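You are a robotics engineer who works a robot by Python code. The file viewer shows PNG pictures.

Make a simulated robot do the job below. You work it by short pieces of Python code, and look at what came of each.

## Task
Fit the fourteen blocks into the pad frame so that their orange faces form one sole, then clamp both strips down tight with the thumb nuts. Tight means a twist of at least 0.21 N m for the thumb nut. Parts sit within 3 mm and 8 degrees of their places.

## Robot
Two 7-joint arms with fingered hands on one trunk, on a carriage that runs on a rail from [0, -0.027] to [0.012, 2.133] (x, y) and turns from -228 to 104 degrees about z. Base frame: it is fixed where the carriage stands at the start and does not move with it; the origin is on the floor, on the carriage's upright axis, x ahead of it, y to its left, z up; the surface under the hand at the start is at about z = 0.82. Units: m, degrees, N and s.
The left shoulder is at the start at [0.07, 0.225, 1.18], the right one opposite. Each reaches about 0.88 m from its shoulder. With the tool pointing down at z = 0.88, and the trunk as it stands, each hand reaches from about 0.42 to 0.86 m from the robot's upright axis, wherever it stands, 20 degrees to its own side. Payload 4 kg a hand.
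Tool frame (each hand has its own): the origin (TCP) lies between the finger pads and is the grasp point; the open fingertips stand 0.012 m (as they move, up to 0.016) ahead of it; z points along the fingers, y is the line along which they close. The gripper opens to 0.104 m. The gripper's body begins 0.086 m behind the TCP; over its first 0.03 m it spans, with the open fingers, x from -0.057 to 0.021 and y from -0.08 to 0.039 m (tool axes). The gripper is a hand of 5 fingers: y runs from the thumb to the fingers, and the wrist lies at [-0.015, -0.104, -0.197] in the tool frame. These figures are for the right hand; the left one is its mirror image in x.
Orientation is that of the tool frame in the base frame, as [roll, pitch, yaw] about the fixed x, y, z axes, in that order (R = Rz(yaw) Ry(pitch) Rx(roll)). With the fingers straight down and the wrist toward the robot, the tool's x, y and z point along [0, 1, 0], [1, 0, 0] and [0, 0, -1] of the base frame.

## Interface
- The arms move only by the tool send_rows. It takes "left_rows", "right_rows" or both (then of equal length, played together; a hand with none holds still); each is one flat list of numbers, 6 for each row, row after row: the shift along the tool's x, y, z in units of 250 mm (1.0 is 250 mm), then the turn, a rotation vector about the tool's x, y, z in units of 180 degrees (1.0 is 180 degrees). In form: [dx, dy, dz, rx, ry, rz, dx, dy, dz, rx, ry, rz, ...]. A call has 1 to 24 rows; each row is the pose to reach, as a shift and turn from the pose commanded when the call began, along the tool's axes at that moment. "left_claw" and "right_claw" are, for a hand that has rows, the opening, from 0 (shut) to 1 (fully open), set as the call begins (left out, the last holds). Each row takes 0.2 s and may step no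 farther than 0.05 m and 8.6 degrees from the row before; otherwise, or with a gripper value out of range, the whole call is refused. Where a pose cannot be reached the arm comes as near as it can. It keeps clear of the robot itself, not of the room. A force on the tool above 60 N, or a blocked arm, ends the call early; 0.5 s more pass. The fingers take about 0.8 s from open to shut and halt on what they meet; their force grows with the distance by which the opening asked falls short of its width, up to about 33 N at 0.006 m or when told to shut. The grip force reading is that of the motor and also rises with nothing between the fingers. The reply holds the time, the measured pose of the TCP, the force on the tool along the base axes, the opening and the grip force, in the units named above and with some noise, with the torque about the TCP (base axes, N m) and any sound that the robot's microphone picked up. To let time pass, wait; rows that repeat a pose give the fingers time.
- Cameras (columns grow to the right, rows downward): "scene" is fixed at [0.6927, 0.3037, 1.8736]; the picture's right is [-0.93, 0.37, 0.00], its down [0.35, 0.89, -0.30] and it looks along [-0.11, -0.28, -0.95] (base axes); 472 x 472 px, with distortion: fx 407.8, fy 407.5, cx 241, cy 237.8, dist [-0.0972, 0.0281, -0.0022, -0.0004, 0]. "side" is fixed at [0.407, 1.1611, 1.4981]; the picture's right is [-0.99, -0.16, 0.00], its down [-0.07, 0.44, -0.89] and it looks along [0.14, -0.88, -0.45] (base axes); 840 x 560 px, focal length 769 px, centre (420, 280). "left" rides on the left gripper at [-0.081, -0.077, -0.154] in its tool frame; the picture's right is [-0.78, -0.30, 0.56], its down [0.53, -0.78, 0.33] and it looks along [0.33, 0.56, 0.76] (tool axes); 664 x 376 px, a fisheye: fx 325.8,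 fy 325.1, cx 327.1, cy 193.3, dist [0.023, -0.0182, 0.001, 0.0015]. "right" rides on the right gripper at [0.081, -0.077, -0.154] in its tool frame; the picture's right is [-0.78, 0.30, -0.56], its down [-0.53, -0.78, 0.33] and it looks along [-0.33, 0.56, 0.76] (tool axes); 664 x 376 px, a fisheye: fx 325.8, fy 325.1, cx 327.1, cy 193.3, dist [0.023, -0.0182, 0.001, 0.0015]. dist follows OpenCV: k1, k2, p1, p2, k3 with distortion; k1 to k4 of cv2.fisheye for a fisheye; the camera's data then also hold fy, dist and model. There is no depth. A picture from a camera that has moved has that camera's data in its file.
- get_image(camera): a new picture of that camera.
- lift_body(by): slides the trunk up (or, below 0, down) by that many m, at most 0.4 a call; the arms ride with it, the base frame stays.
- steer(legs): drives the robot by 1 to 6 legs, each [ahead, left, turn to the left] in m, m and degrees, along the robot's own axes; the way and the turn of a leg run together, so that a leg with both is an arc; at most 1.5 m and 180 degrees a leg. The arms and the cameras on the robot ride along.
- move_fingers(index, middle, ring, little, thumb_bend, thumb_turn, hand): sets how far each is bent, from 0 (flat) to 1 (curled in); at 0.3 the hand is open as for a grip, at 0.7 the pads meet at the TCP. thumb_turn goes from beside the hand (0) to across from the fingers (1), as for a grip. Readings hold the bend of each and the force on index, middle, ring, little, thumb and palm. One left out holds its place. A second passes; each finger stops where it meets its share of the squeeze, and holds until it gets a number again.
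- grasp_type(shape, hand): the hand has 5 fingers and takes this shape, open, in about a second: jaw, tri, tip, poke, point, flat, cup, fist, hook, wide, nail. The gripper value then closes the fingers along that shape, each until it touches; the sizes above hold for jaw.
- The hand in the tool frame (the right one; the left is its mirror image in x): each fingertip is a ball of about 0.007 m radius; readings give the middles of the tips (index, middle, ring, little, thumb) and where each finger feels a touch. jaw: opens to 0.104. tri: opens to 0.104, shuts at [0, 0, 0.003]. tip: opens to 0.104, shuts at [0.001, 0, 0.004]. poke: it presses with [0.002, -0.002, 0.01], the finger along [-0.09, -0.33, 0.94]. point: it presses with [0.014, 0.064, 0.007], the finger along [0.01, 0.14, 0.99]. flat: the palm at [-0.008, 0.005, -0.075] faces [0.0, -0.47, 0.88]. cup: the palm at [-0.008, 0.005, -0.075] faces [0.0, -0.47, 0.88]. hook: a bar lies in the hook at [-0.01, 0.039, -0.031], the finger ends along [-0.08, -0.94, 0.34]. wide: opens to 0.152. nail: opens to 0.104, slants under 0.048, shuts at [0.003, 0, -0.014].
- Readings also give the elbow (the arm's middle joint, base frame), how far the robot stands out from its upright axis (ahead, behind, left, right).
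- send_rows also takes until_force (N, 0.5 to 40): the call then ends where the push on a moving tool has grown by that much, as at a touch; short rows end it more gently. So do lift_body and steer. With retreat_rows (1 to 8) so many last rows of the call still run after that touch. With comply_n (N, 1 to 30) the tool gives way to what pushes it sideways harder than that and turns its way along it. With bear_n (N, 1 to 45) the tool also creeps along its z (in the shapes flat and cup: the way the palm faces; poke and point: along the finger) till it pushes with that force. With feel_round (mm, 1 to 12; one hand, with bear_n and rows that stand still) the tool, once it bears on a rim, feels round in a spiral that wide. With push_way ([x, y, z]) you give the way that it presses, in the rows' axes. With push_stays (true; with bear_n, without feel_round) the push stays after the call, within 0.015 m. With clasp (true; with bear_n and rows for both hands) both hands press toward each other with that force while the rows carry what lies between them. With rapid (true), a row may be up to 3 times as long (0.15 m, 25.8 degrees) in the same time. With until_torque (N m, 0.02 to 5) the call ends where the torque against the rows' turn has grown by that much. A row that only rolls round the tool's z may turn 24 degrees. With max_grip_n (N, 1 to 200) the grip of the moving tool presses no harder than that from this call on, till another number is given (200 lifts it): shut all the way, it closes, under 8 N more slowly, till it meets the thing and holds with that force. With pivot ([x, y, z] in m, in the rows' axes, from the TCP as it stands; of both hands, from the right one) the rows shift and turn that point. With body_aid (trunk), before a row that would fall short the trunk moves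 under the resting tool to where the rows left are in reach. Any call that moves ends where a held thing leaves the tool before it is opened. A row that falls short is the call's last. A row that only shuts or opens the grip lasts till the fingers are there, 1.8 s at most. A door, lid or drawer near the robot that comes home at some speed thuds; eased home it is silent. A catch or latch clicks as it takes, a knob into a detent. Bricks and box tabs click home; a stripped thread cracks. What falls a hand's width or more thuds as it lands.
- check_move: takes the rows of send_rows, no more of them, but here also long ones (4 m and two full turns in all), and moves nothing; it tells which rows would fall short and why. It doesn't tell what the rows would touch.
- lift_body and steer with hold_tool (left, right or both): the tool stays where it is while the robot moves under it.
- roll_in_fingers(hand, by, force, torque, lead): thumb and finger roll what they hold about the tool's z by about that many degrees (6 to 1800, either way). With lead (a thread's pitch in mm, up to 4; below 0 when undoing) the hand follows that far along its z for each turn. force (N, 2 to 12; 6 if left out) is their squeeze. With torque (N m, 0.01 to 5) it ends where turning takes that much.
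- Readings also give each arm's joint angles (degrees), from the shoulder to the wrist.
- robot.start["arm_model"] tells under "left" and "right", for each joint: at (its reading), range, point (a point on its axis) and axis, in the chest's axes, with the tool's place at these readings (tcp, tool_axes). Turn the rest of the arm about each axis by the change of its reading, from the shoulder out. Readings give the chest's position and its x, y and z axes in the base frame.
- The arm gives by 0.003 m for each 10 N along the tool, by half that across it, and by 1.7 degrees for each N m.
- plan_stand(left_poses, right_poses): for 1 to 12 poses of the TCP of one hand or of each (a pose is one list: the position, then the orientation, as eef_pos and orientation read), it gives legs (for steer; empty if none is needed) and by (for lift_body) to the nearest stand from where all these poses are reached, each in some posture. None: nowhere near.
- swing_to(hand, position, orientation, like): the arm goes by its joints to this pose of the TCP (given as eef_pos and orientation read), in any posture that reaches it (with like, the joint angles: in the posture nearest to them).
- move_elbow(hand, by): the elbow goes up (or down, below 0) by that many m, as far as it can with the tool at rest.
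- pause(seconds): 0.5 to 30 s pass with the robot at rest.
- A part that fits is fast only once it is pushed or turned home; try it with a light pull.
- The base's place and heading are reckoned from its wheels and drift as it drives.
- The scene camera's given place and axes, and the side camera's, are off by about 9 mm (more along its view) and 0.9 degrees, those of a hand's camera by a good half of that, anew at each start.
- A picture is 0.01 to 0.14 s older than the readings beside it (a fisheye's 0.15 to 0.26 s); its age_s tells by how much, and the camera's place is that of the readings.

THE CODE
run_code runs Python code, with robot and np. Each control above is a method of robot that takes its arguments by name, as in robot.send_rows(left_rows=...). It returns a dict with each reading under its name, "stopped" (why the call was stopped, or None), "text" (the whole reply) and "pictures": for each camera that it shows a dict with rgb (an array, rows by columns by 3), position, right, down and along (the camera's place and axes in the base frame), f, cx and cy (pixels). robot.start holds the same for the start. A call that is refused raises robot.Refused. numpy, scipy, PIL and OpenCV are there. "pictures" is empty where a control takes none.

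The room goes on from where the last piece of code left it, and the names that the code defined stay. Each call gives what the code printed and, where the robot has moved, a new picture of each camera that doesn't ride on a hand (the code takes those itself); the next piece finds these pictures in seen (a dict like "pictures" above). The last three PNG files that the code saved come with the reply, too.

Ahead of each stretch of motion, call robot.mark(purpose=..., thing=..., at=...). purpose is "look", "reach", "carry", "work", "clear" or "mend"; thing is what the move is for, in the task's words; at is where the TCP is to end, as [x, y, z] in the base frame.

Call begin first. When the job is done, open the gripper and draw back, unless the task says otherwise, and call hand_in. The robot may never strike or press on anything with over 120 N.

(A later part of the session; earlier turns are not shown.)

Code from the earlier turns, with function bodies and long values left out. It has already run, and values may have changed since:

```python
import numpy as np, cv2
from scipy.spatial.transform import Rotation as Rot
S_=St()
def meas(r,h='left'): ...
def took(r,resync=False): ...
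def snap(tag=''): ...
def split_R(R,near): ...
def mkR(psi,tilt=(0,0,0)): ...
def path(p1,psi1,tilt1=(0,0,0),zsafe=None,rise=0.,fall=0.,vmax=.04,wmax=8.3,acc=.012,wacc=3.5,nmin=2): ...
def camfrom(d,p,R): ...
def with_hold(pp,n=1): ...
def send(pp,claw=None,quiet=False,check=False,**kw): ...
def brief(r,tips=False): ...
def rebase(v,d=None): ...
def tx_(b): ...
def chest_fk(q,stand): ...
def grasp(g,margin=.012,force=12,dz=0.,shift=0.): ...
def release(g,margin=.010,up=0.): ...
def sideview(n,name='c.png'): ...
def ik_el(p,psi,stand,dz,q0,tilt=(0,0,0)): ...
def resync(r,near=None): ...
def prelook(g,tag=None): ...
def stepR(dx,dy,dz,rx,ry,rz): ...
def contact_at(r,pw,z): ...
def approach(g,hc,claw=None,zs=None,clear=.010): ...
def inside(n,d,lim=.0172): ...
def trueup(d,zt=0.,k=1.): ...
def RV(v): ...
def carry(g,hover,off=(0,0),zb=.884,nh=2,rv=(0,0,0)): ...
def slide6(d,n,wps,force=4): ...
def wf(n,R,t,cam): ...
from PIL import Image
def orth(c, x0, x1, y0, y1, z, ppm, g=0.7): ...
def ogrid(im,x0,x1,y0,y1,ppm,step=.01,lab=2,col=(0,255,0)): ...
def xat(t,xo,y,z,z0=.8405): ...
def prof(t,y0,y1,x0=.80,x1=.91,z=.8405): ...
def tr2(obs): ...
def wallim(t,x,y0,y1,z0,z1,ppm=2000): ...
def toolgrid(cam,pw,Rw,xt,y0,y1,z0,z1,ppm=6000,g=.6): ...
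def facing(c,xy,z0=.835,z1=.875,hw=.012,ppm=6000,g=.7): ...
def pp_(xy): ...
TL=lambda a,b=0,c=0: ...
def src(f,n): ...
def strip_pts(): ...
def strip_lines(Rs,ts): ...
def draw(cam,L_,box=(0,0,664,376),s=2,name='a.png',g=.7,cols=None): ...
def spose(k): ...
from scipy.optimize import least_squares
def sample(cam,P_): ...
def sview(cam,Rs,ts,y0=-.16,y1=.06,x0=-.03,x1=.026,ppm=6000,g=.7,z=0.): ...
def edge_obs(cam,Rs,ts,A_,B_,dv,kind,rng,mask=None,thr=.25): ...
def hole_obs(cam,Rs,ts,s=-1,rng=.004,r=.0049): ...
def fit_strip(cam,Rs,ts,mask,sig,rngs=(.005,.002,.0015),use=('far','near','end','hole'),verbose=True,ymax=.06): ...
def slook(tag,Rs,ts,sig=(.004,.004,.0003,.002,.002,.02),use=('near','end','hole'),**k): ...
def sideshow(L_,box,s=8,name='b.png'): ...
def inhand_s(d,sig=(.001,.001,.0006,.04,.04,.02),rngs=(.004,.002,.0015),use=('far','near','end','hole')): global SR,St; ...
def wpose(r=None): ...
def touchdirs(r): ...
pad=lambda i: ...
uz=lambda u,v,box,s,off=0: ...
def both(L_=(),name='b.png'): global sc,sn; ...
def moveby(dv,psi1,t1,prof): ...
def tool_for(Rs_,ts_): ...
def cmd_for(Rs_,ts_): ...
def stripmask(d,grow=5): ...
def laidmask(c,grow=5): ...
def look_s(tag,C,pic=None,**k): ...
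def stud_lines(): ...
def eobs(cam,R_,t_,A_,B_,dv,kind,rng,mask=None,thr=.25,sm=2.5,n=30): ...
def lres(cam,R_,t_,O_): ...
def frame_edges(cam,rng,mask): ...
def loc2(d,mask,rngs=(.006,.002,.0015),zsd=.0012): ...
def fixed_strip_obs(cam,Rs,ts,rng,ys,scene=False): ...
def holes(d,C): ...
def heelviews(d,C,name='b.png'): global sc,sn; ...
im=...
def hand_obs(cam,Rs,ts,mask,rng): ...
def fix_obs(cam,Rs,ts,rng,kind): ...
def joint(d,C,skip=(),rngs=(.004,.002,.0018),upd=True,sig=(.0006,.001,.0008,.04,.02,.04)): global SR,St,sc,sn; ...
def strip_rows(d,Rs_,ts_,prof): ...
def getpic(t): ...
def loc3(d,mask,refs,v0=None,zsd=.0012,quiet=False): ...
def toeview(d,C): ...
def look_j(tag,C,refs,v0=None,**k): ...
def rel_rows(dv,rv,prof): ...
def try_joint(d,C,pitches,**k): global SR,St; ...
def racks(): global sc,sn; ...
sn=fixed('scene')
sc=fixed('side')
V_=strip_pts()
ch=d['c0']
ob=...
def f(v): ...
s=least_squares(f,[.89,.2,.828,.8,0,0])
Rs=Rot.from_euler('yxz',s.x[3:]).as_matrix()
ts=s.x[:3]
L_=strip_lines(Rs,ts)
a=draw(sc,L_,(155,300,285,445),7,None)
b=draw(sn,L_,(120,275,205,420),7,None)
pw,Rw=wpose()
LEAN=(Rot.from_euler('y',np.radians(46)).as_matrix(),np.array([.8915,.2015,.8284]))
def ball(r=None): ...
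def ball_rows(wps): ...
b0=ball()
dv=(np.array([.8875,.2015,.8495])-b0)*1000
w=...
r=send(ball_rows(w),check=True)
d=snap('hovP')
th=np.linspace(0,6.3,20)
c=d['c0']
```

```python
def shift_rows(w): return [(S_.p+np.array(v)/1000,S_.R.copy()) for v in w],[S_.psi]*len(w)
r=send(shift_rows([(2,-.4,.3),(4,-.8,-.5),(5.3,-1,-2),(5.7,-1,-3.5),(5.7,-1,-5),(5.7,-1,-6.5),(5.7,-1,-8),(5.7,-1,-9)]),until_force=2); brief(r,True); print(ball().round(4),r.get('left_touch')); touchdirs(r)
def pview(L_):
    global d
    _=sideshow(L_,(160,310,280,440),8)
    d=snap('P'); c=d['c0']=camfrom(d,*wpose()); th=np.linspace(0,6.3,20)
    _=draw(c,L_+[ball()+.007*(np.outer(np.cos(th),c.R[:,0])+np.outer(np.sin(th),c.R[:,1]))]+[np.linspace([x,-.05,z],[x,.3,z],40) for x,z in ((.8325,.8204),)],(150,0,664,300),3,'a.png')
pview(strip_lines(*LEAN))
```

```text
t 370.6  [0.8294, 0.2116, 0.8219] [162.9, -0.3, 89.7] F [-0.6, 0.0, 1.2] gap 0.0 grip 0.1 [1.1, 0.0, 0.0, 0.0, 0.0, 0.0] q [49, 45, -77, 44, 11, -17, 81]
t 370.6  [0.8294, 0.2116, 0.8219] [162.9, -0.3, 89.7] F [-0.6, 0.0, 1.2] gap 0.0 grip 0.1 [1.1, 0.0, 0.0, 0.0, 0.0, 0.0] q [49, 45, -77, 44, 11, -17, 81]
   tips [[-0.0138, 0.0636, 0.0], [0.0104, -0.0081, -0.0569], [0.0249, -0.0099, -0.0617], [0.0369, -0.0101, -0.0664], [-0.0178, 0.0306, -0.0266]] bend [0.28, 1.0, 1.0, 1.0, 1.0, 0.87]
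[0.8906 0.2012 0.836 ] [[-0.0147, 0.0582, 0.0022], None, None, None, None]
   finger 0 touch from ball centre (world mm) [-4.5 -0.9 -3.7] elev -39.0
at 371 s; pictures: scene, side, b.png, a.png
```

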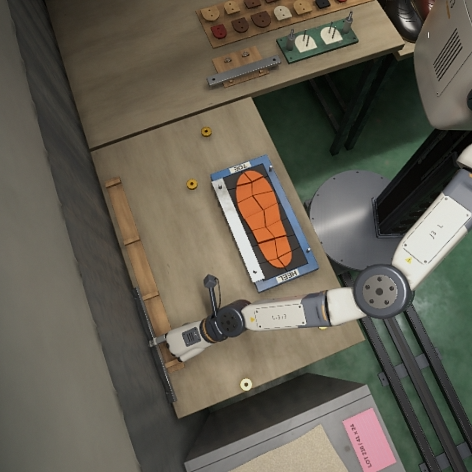

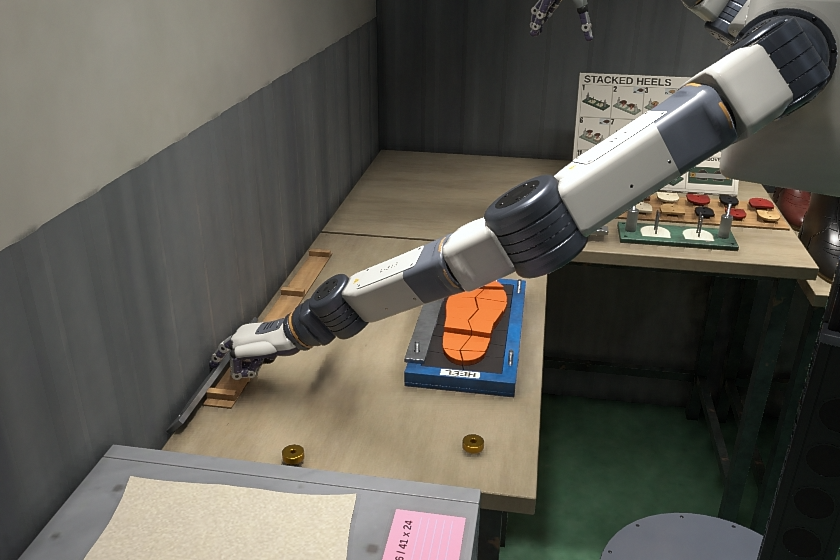

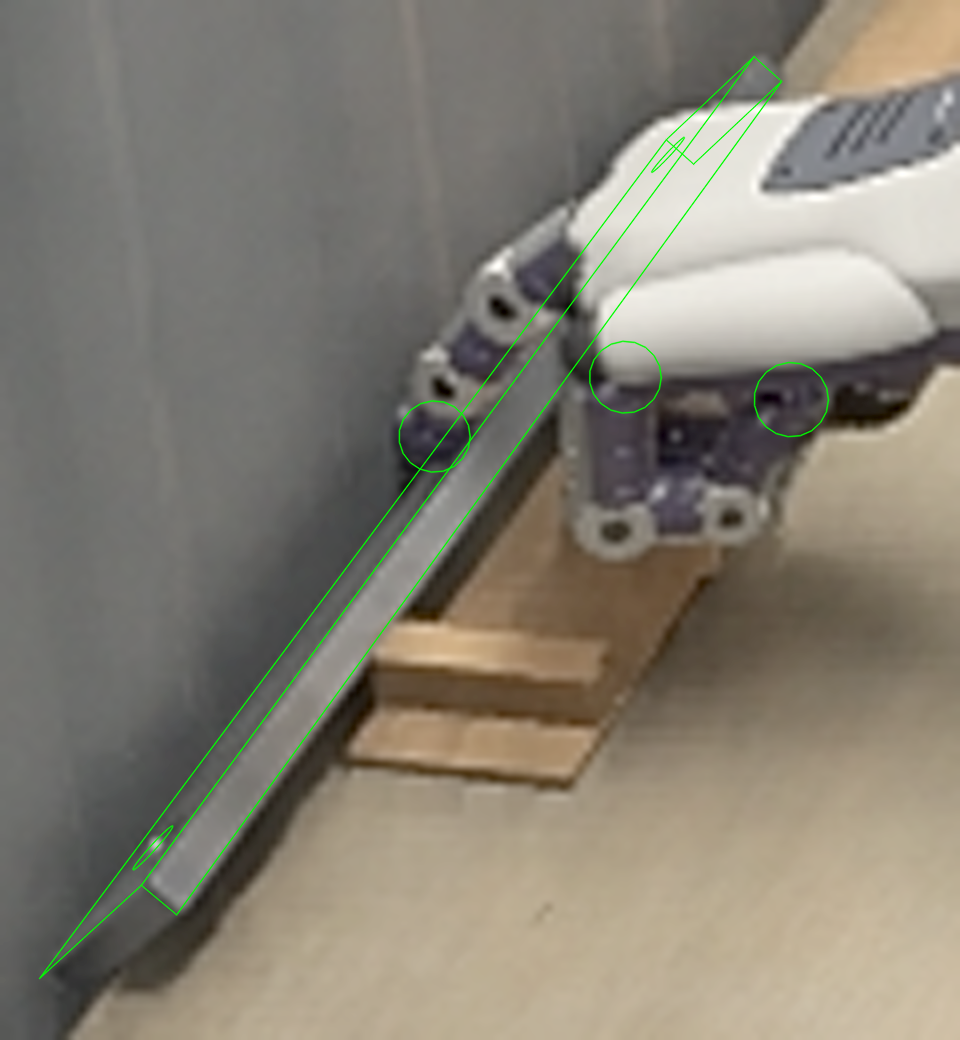

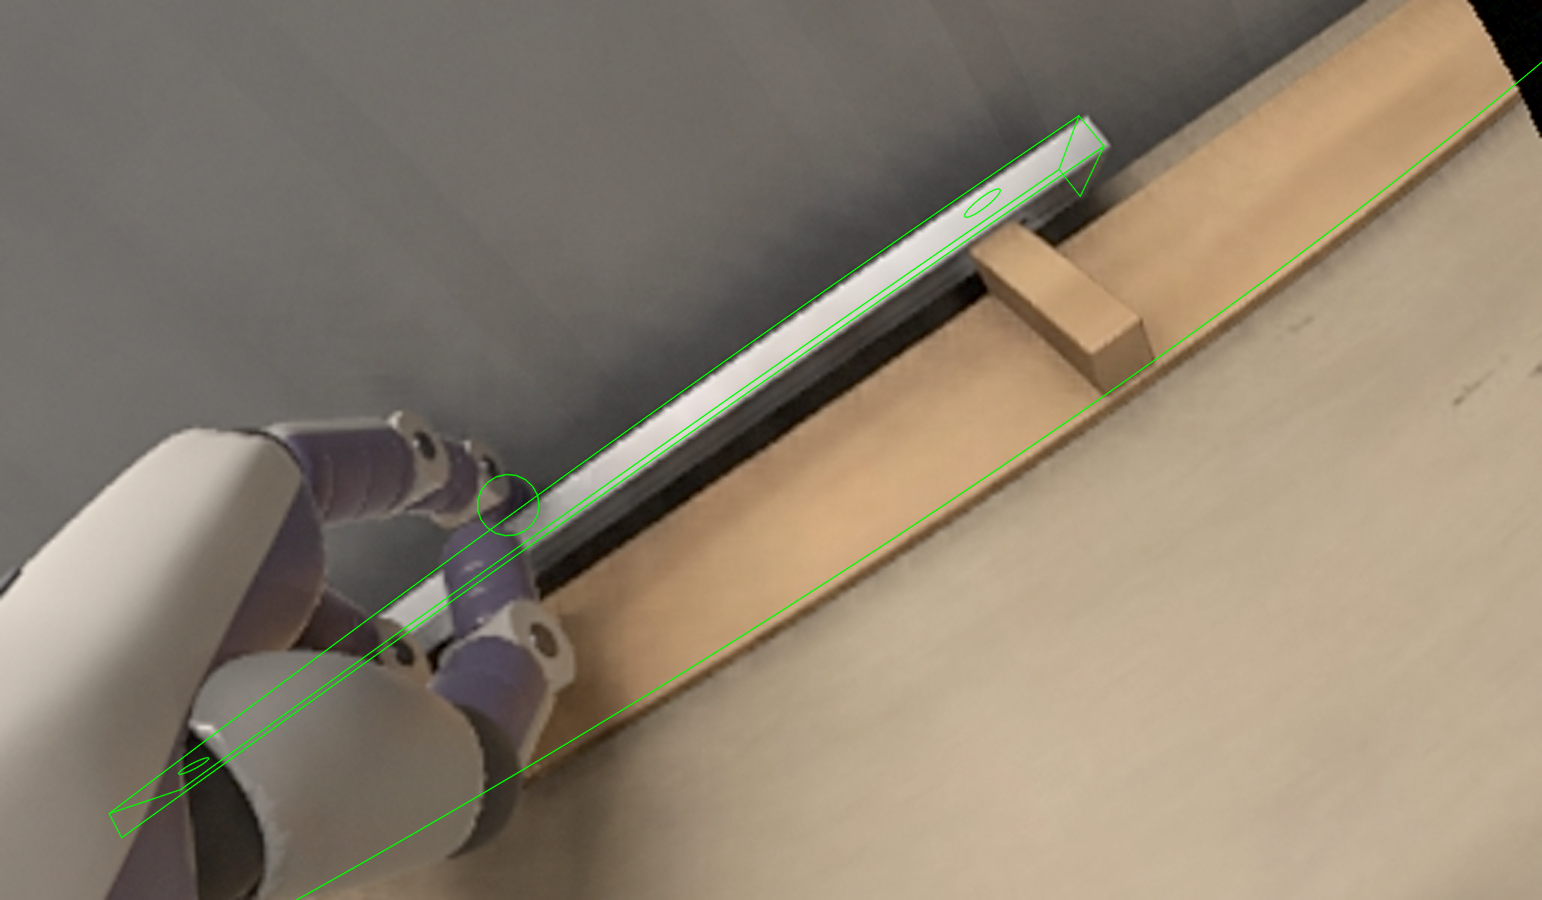

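```python
w=[(0,0,0)]*3+[(x-15.6,0,z-5.) for x,z in [(15.1,5.5),(14.4,6.25),(13.7,7.),(13.,7.7),(12.3,8.5),(11.7,9.3),(11.,10.2),(10.2,11.),(9.4,11.7),(8.6,12.3),(7.9,12.7),(7.9,12.7),(7.9,12.7)]]
pway=lambda a:[float(x) for x in S_.R.T@np.array([-np.sin(np.radians(a)),0,-np.cos(np.radians(a))])]
r=send(shift_rows(w),bear_n=7,push_way=pway(44),push_stays=True); brief(r,True); print(ball().round(4),r.get('left_touch'),r.get('left_mean force')); touchdirs(r)
pview(strip_lines(*LEAN))
```

```text
t 374.4  [0.8207, 0.2106, 0.8317] [162.3, 0.1, 89.9] F [-2.4, -0.5, 7.8] gap 0.096 grip 0.0 [13.9, 0.0, 0.0, 0.0, 0.1, 0.0] q [47, 47, -74, 50, 8, -20, 83]
t 374.4  [0.8207, 0.2106, 0.8317] [162.3, 0.1, 89.9] F [-2.4, -0.5, 7.8] gap 0.096 grip 0.0 [13.9, 0.0, 0.0, 0.0, 0.1, 0.0] q [47, 47, -74, 50, 8, -20, 83]
   tips [[-0.0139, 0.057, 0.0009], [0.0104, -0.0081, -0.0569], [0.0249, -0.0099, -0.0617], [0.0369, -0.0101, -0.0664], [-0.0178, 0.0306, -0.0266]] bend [0.33, 1.0, 1.0, 1.0, 1.0, 0.87]
[0.8758 0.2004 0.8437] [[-0.0155, 0.0591, 0.0074], None, None, None, None] [8.39, -0.32, 4.79]
   finger 0 touch from ball centre (world mm) [ 4.  -1.6 -5.6] elev -52.0
at 374 s; pictures: scene, side, b.png, a.png
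```

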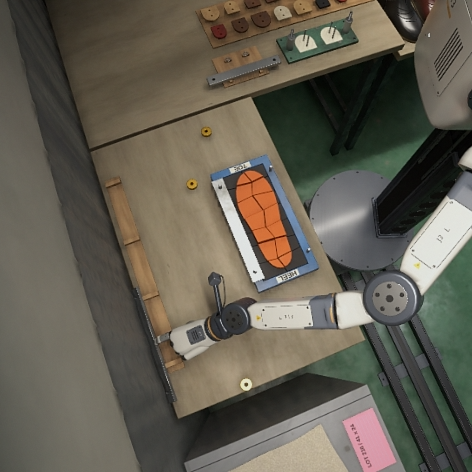

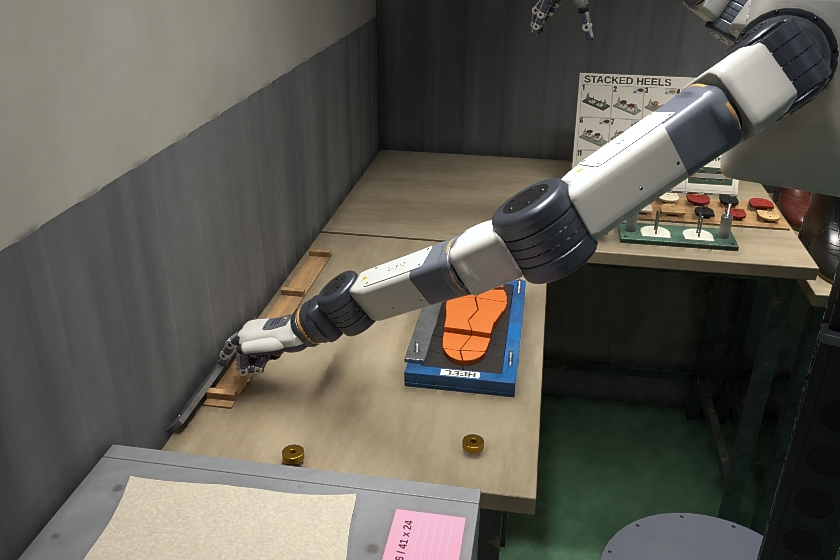

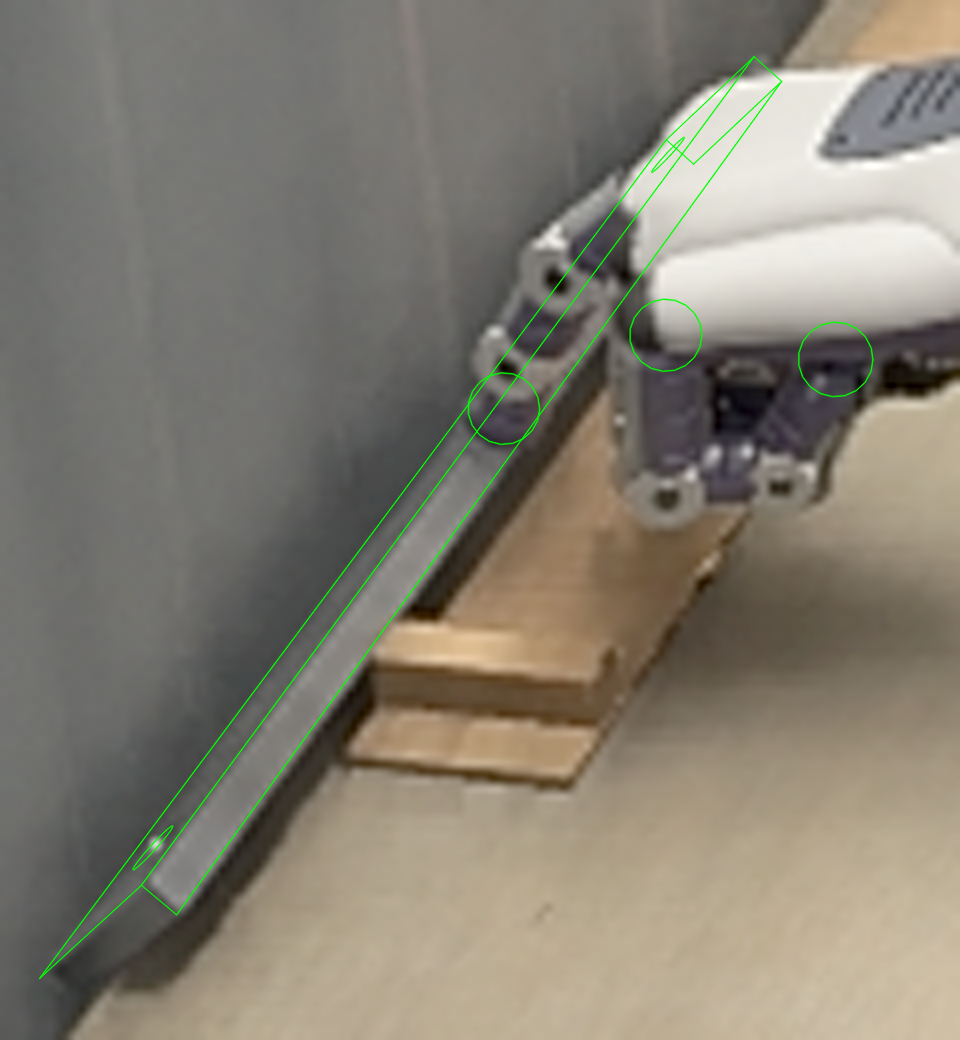

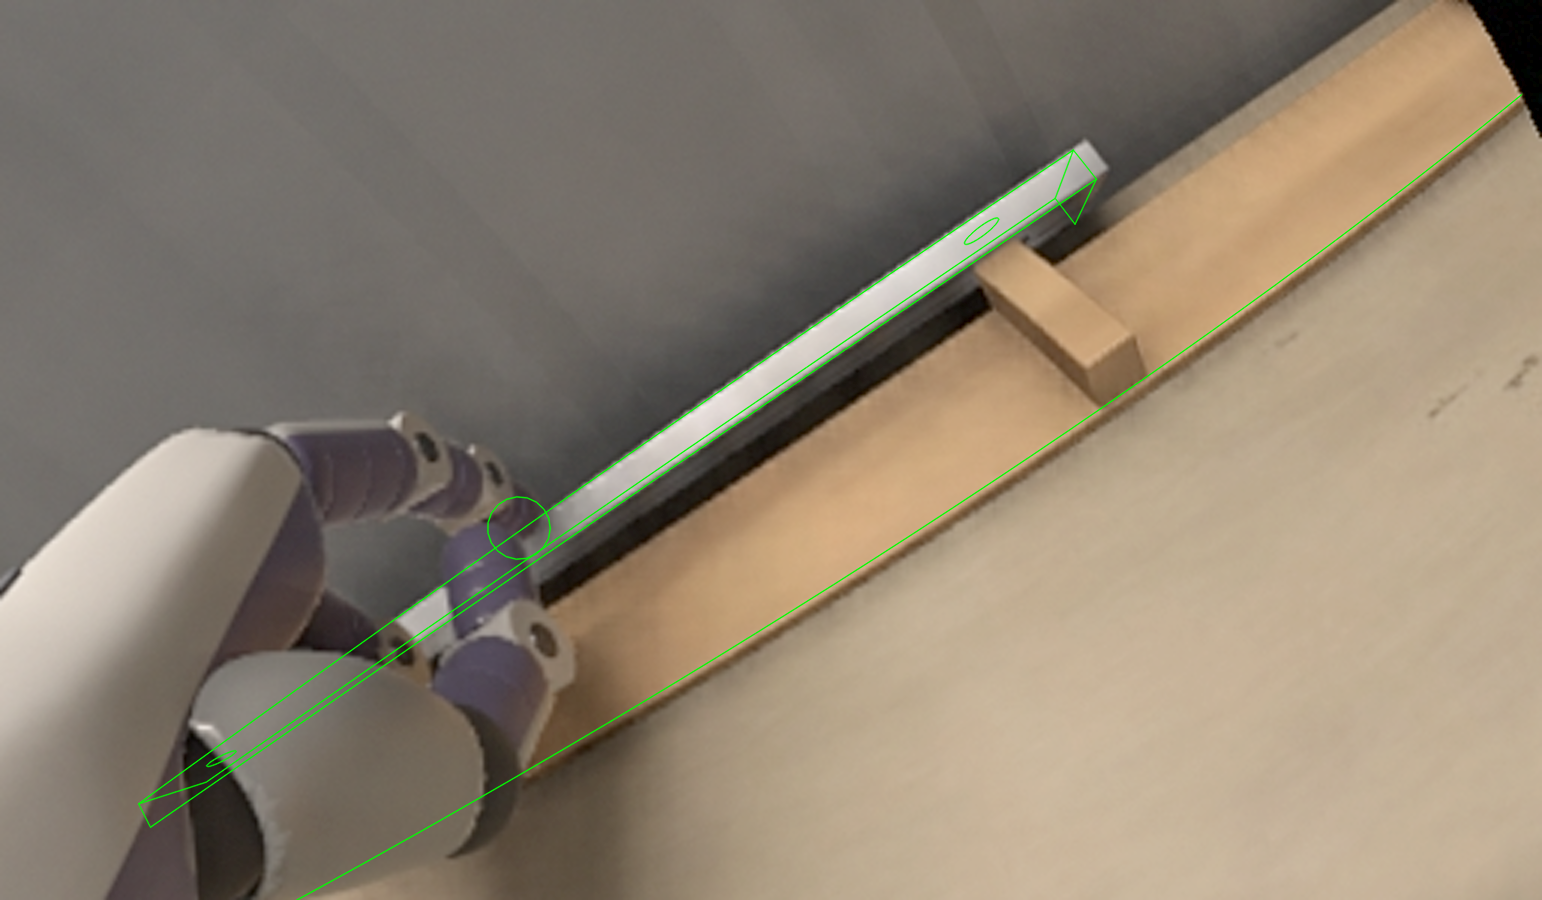

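```python
robot.mark(purpose='mend',thing='the second strip',at=[.833,.088,.818])
print(S_.p,meas(S_.r)[0],S_.off)
pw,Rw=wpose(); btool=np.array([-.0138,.0636,0.])
dv=np.array([.8855,.0765,.853])-(pw+Rw@btool); print(dv)
pp=with_hold(path(S_.p+dv,0,TL(-18),zsafe=S_.p[2]+dv[2]+.004,acc=.012),2); print(len(pp[0]))
r=send(pp,check=True); brief(r,True); print(ball().round(4))
def pview(L_,box=(205,275,305,375)):
    global d
    _=sideshow(L_,box,9)
    d=snap('P'); c=d['c0']=camfrom(d,*wpose()); th=np.linspace(0,6.3,20)
    _=draw(c,L_+[ball()+.007*(np.outer(np.cos(th),c.R[:,0])+np.outer(np.sin(th),c.R[:,1]))]+[np.linspace([x,-.2,z],[x,.3,z],60) for x,z in ((.8325,.8204),(.8915,.8153))],(200,60,500,300),5,'a.png')
pview(strip_lines(*LEAN))
```

```text
[0.8216 0.2121 0.8325] [0.8207 0.2106 0.8317] [-0.0009 -0.0015 -0.0008]
[ 0.0037 -0.124   0.0065]
9
t 376.4  [0.8209, 0.0872, 0.8306] [162.9, -0.2, 89.6] F [-0.5, -0.6, 0.0] gap 0.0 grip 0.0 [0.3, 0.0, 0.0, 0.0, 0.0, 0.1] q [50, 36, -74, 50, 6, -32, 82]
t 376.4  [0.8209, 0.0872, 0.8306] [162.9, -0.2, 89.6] F [-0.5, -0.6, 0.0] gap 0.0 grip 0.0 [0.3, 0.0, 0.0, 0.0, 0.0, 0.1] q [50, 36, -74, 50, 6, -32, 82]
   tips [[-0.0134, 0.0617, -0.0001], [0.0104, -0.0081, -0.0569], [0.0249, -0.0099, -0.0617], [0.0369, -0.0101, -0.0664], [-0.0178, 0.0306, -0.0266]] bend [0.29, 1.0, 1.0, 1.0, 1.0, 0.87]
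[0.8802 0.0771 0.8443]
at 376 s; pictures: scene, side, b.png, a.png
```

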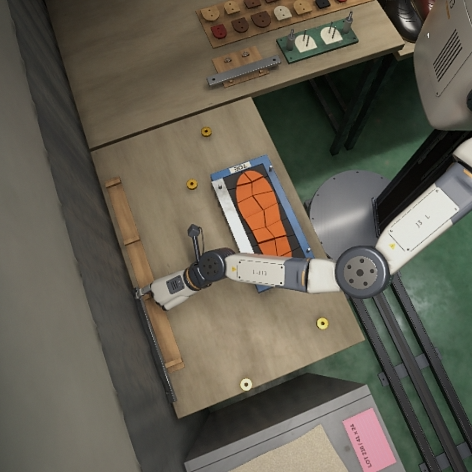

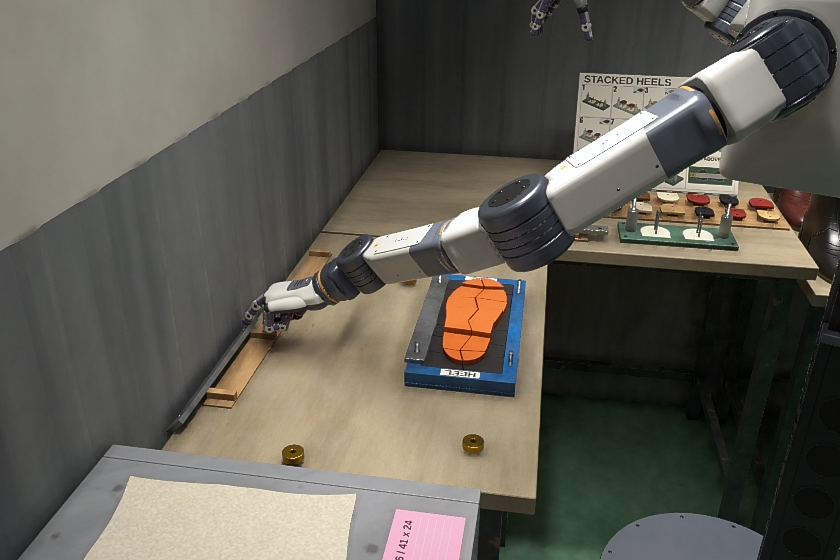

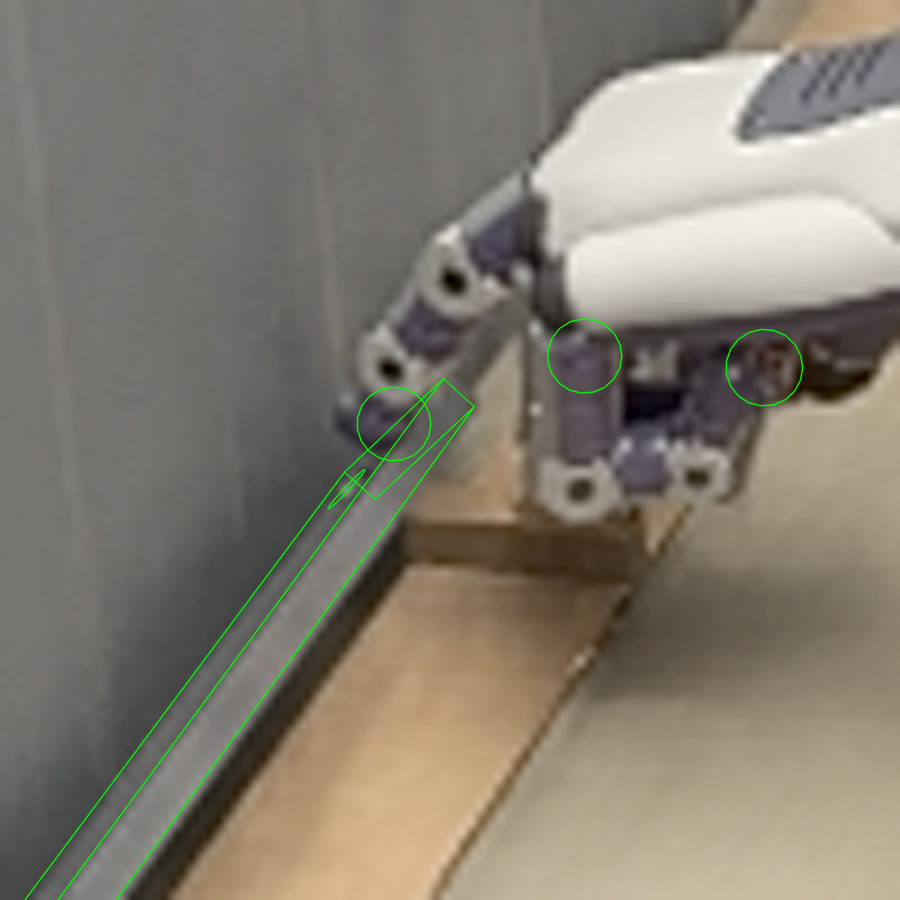

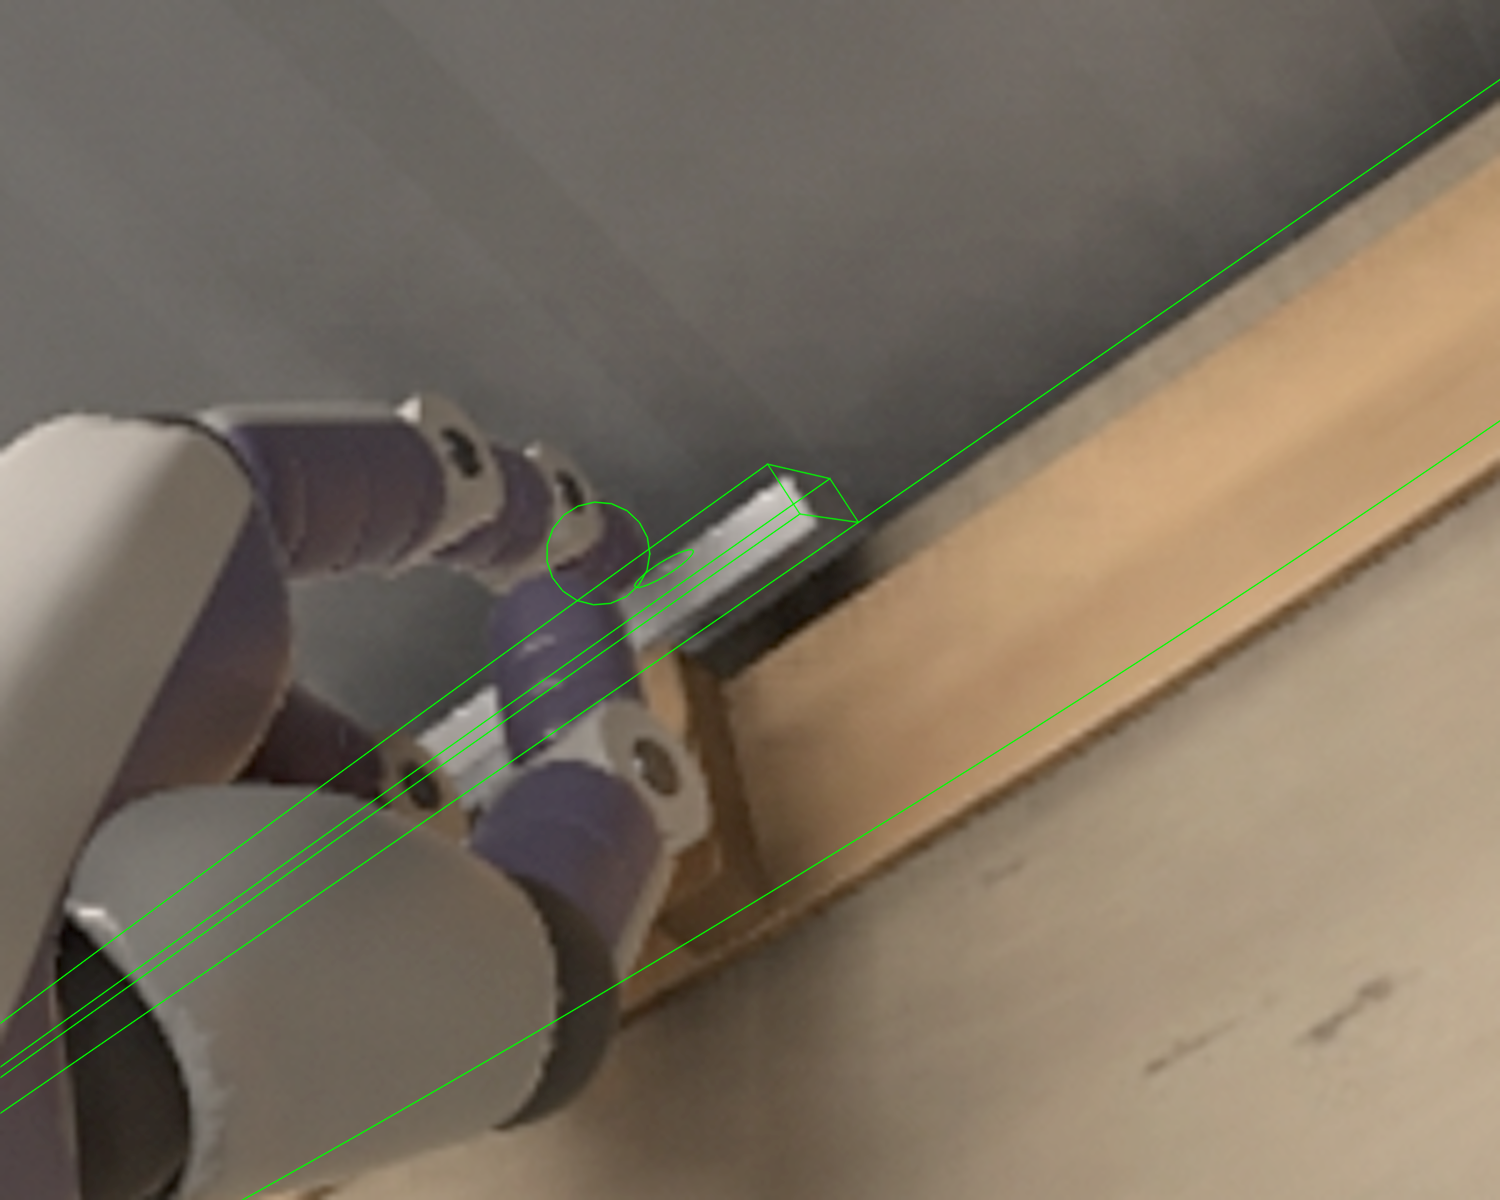

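```python
r=send(shift_rows([(2,-.5,1),(5,-1.2,.7),(8,-1.7,-1),(10,-1.7,-3.5),(10.8,-1.7,-6),(11,-1.7,-8.5),(11,-1.7,-10.5),(11,-1.7,-12.5),(11,-1.7,-14),(11,-1.7,-15.5),(11,-1.7,-15.5),(11,-1.7,-15.5)]),until_force=3.5); brief(r,True); print(ball().round(4),r.get('left_touch'),r.get('left_mean force')); touchdirs(r)
pview(strip_lines(*LEAN))
```

```text
t 379.4  [0.8332, 0.085, 0.8162] [162.5, -0.2, 89.9] F [0.7, -0.1, 0.7] gap 0.0962 grip 0.0 [0.6, 0.0, 0.0, 0.1, 0.0, 0.1] q [50, 32, -73, 41, 5, -27, 82]
t 379.4  [0.8332, 0.085, 0.8162] [162.5, -0.2, 89.9] F [0.7, -0.1, 0.7] gap 0.0962 grip 0.0 [0.6, 0.0, 0.0, 0.1, 0.0, 0.1] q [50, 32, -73, 41, 5, -27, 82]
   tips [[-0.0139, 0.0631, -0.0012], [0.0104, -0.0081, -0.0569], [0.0249, -0.0099, -0.0617], [0.0369, -0.0101, -0.0664], [-0.0178, 0.0306, -0.0266]] bend [0.29, 1.0, 1.0, 1.0, 1.0, 0.87]
[0.8935 0.0747 0.8317] [[-0.013, 0.0586, 0.0003], None, None, None, None] [-0.29, 0.26, 0.97]
   finger 0 touch from ball centre (world mm) [-3.8  0.9 -2.8] elev -35.0
at 379 s; pictures: scene, side, b.png, a.png
```

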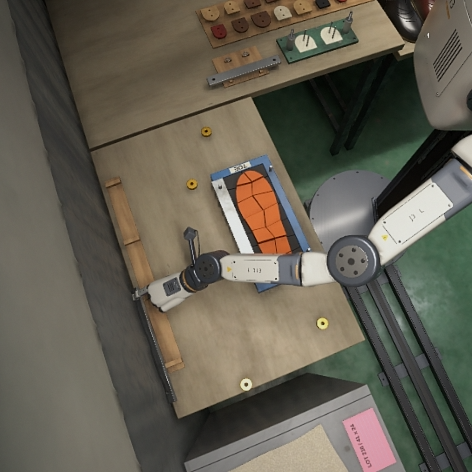

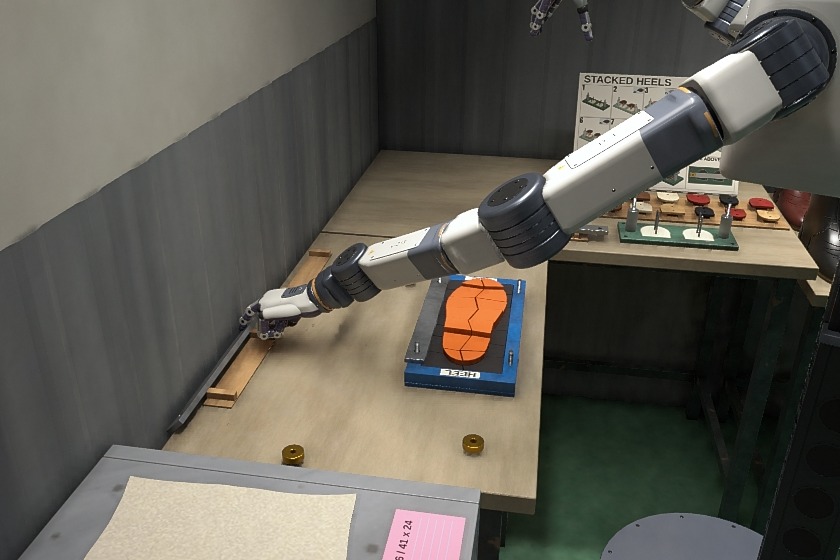

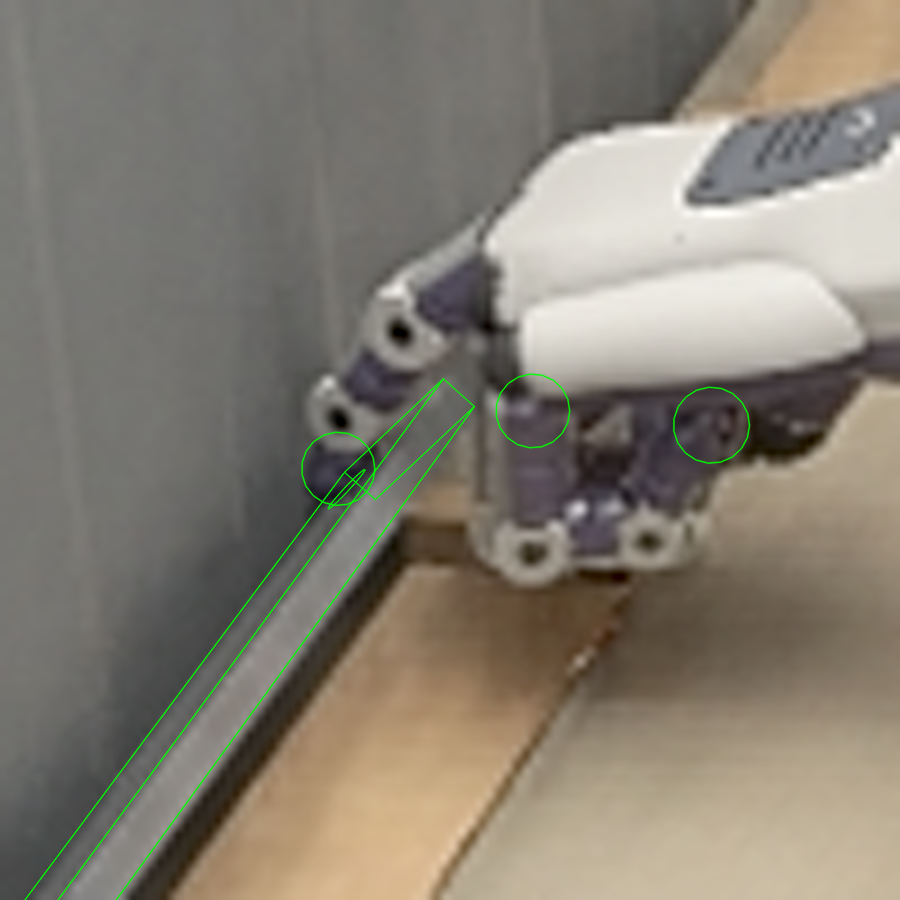

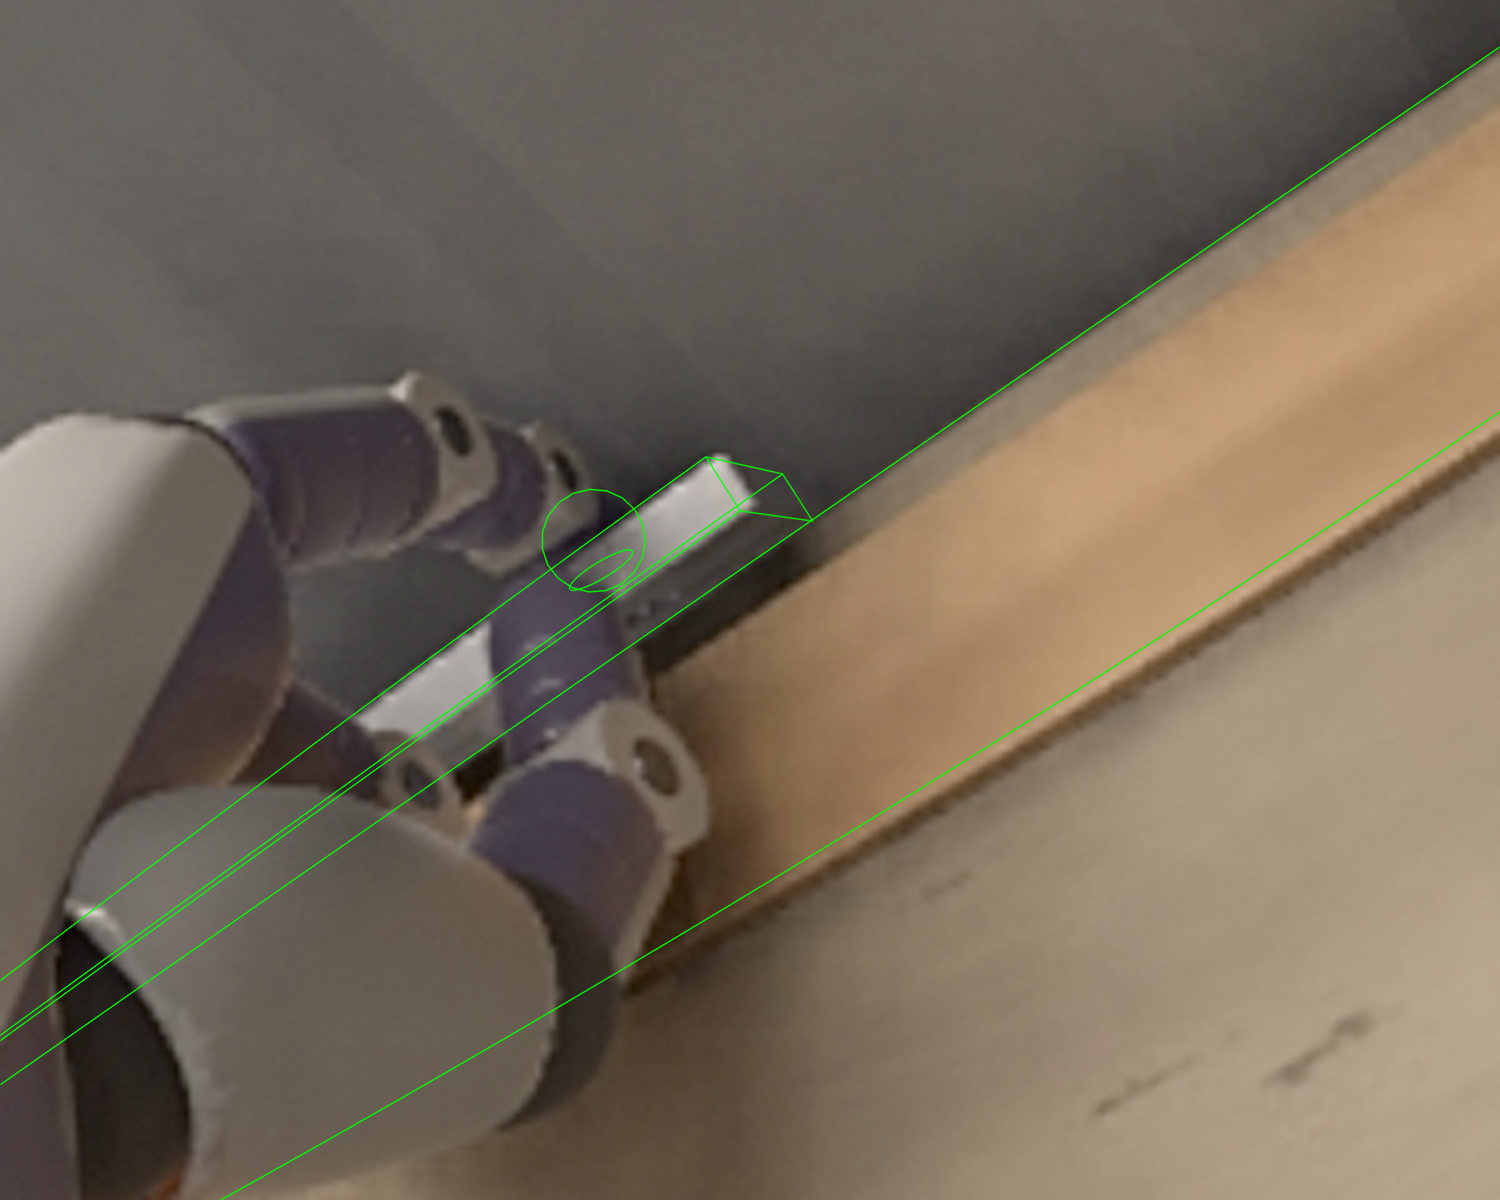

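```python
import inspect
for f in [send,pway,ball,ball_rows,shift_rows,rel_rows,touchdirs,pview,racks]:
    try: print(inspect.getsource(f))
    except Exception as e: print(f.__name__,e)
```

```text
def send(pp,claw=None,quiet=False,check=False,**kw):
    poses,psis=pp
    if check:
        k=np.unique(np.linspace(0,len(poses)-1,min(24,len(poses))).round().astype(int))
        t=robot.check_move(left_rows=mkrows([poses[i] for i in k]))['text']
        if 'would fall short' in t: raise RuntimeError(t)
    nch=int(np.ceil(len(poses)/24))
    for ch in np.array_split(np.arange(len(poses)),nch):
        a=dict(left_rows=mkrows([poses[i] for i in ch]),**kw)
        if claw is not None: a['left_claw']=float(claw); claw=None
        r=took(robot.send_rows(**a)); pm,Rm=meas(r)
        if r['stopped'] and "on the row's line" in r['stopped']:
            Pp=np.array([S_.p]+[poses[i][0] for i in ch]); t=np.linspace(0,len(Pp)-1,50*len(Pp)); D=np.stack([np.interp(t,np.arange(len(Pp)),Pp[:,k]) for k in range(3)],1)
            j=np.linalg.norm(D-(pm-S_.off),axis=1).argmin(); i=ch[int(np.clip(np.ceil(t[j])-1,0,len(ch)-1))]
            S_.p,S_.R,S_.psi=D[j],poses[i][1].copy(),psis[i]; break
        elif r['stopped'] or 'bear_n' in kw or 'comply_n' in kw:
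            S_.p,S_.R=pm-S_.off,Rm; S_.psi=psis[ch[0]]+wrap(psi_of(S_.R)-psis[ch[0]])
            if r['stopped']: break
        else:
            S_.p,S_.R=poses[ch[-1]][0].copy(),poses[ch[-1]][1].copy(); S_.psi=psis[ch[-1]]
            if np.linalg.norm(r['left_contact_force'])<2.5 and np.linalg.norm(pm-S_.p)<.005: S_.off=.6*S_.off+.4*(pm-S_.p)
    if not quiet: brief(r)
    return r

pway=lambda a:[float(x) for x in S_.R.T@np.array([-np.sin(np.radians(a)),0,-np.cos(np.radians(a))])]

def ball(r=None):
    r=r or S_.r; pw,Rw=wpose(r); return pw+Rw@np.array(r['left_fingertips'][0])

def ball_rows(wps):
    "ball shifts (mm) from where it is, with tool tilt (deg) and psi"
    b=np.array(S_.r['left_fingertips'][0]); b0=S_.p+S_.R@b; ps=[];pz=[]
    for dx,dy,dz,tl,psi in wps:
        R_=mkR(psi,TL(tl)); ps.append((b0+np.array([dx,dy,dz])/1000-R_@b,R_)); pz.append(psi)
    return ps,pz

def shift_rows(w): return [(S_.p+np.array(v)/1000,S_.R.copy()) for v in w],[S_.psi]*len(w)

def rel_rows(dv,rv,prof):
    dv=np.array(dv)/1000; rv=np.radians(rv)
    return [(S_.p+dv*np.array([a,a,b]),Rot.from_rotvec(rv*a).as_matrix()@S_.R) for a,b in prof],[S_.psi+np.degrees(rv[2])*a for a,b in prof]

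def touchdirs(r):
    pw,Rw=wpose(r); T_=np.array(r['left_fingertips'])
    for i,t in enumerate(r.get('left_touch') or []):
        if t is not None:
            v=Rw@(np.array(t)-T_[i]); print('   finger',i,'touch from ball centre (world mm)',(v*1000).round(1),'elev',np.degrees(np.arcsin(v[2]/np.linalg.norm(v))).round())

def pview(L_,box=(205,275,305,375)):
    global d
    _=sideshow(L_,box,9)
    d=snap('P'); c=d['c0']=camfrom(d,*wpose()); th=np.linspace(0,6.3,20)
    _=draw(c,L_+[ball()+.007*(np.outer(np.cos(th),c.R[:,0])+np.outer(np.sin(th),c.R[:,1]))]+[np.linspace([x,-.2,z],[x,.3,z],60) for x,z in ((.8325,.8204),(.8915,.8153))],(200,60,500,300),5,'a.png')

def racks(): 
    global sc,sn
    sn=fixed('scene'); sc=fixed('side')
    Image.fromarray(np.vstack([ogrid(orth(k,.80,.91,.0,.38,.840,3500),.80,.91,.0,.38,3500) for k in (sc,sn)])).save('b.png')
at 379 s; pictures: none, as the robot has not moved
```

```python
print(LEAN)
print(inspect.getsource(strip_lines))
L_=strip_lines(*LEAN)
pview(L_)
print(ball()); brief(S_.r,True); touchdirs(S_.r)
im=robot.get_image('left'); 
print(type(im), im.keys() if isinstance(im,dict) else '')
```

```text
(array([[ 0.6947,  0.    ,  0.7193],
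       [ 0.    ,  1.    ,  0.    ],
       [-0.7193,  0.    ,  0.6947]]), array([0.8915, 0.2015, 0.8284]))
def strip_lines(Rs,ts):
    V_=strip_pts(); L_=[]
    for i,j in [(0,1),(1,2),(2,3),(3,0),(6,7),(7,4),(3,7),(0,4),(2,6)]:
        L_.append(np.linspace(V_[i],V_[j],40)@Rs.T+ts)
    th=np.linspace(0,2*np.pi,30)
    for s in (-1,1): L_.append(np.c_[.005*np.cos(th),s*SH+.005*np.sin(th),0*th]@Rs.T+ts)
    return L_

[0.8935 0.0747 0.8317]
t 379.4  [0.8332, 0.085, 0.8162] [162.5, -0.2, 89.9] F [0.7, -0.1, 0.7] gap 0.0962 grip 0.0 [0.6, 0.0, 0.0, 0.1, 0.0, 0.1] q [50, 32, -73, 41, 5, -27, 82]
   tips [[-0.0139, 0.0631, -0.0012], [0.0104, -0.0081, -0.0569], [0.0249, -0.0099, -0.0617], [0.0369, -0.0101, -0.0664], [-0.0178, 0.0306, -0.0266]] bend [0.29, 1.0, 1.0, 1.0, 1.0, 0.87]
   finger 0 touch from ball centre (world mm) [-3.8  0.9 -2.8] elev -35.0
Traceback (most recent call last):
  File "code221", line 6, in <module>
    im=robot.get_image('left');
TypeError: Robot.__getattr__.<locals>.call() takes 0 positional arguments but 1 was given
at 379 s; pictures: b.png, a.png
```

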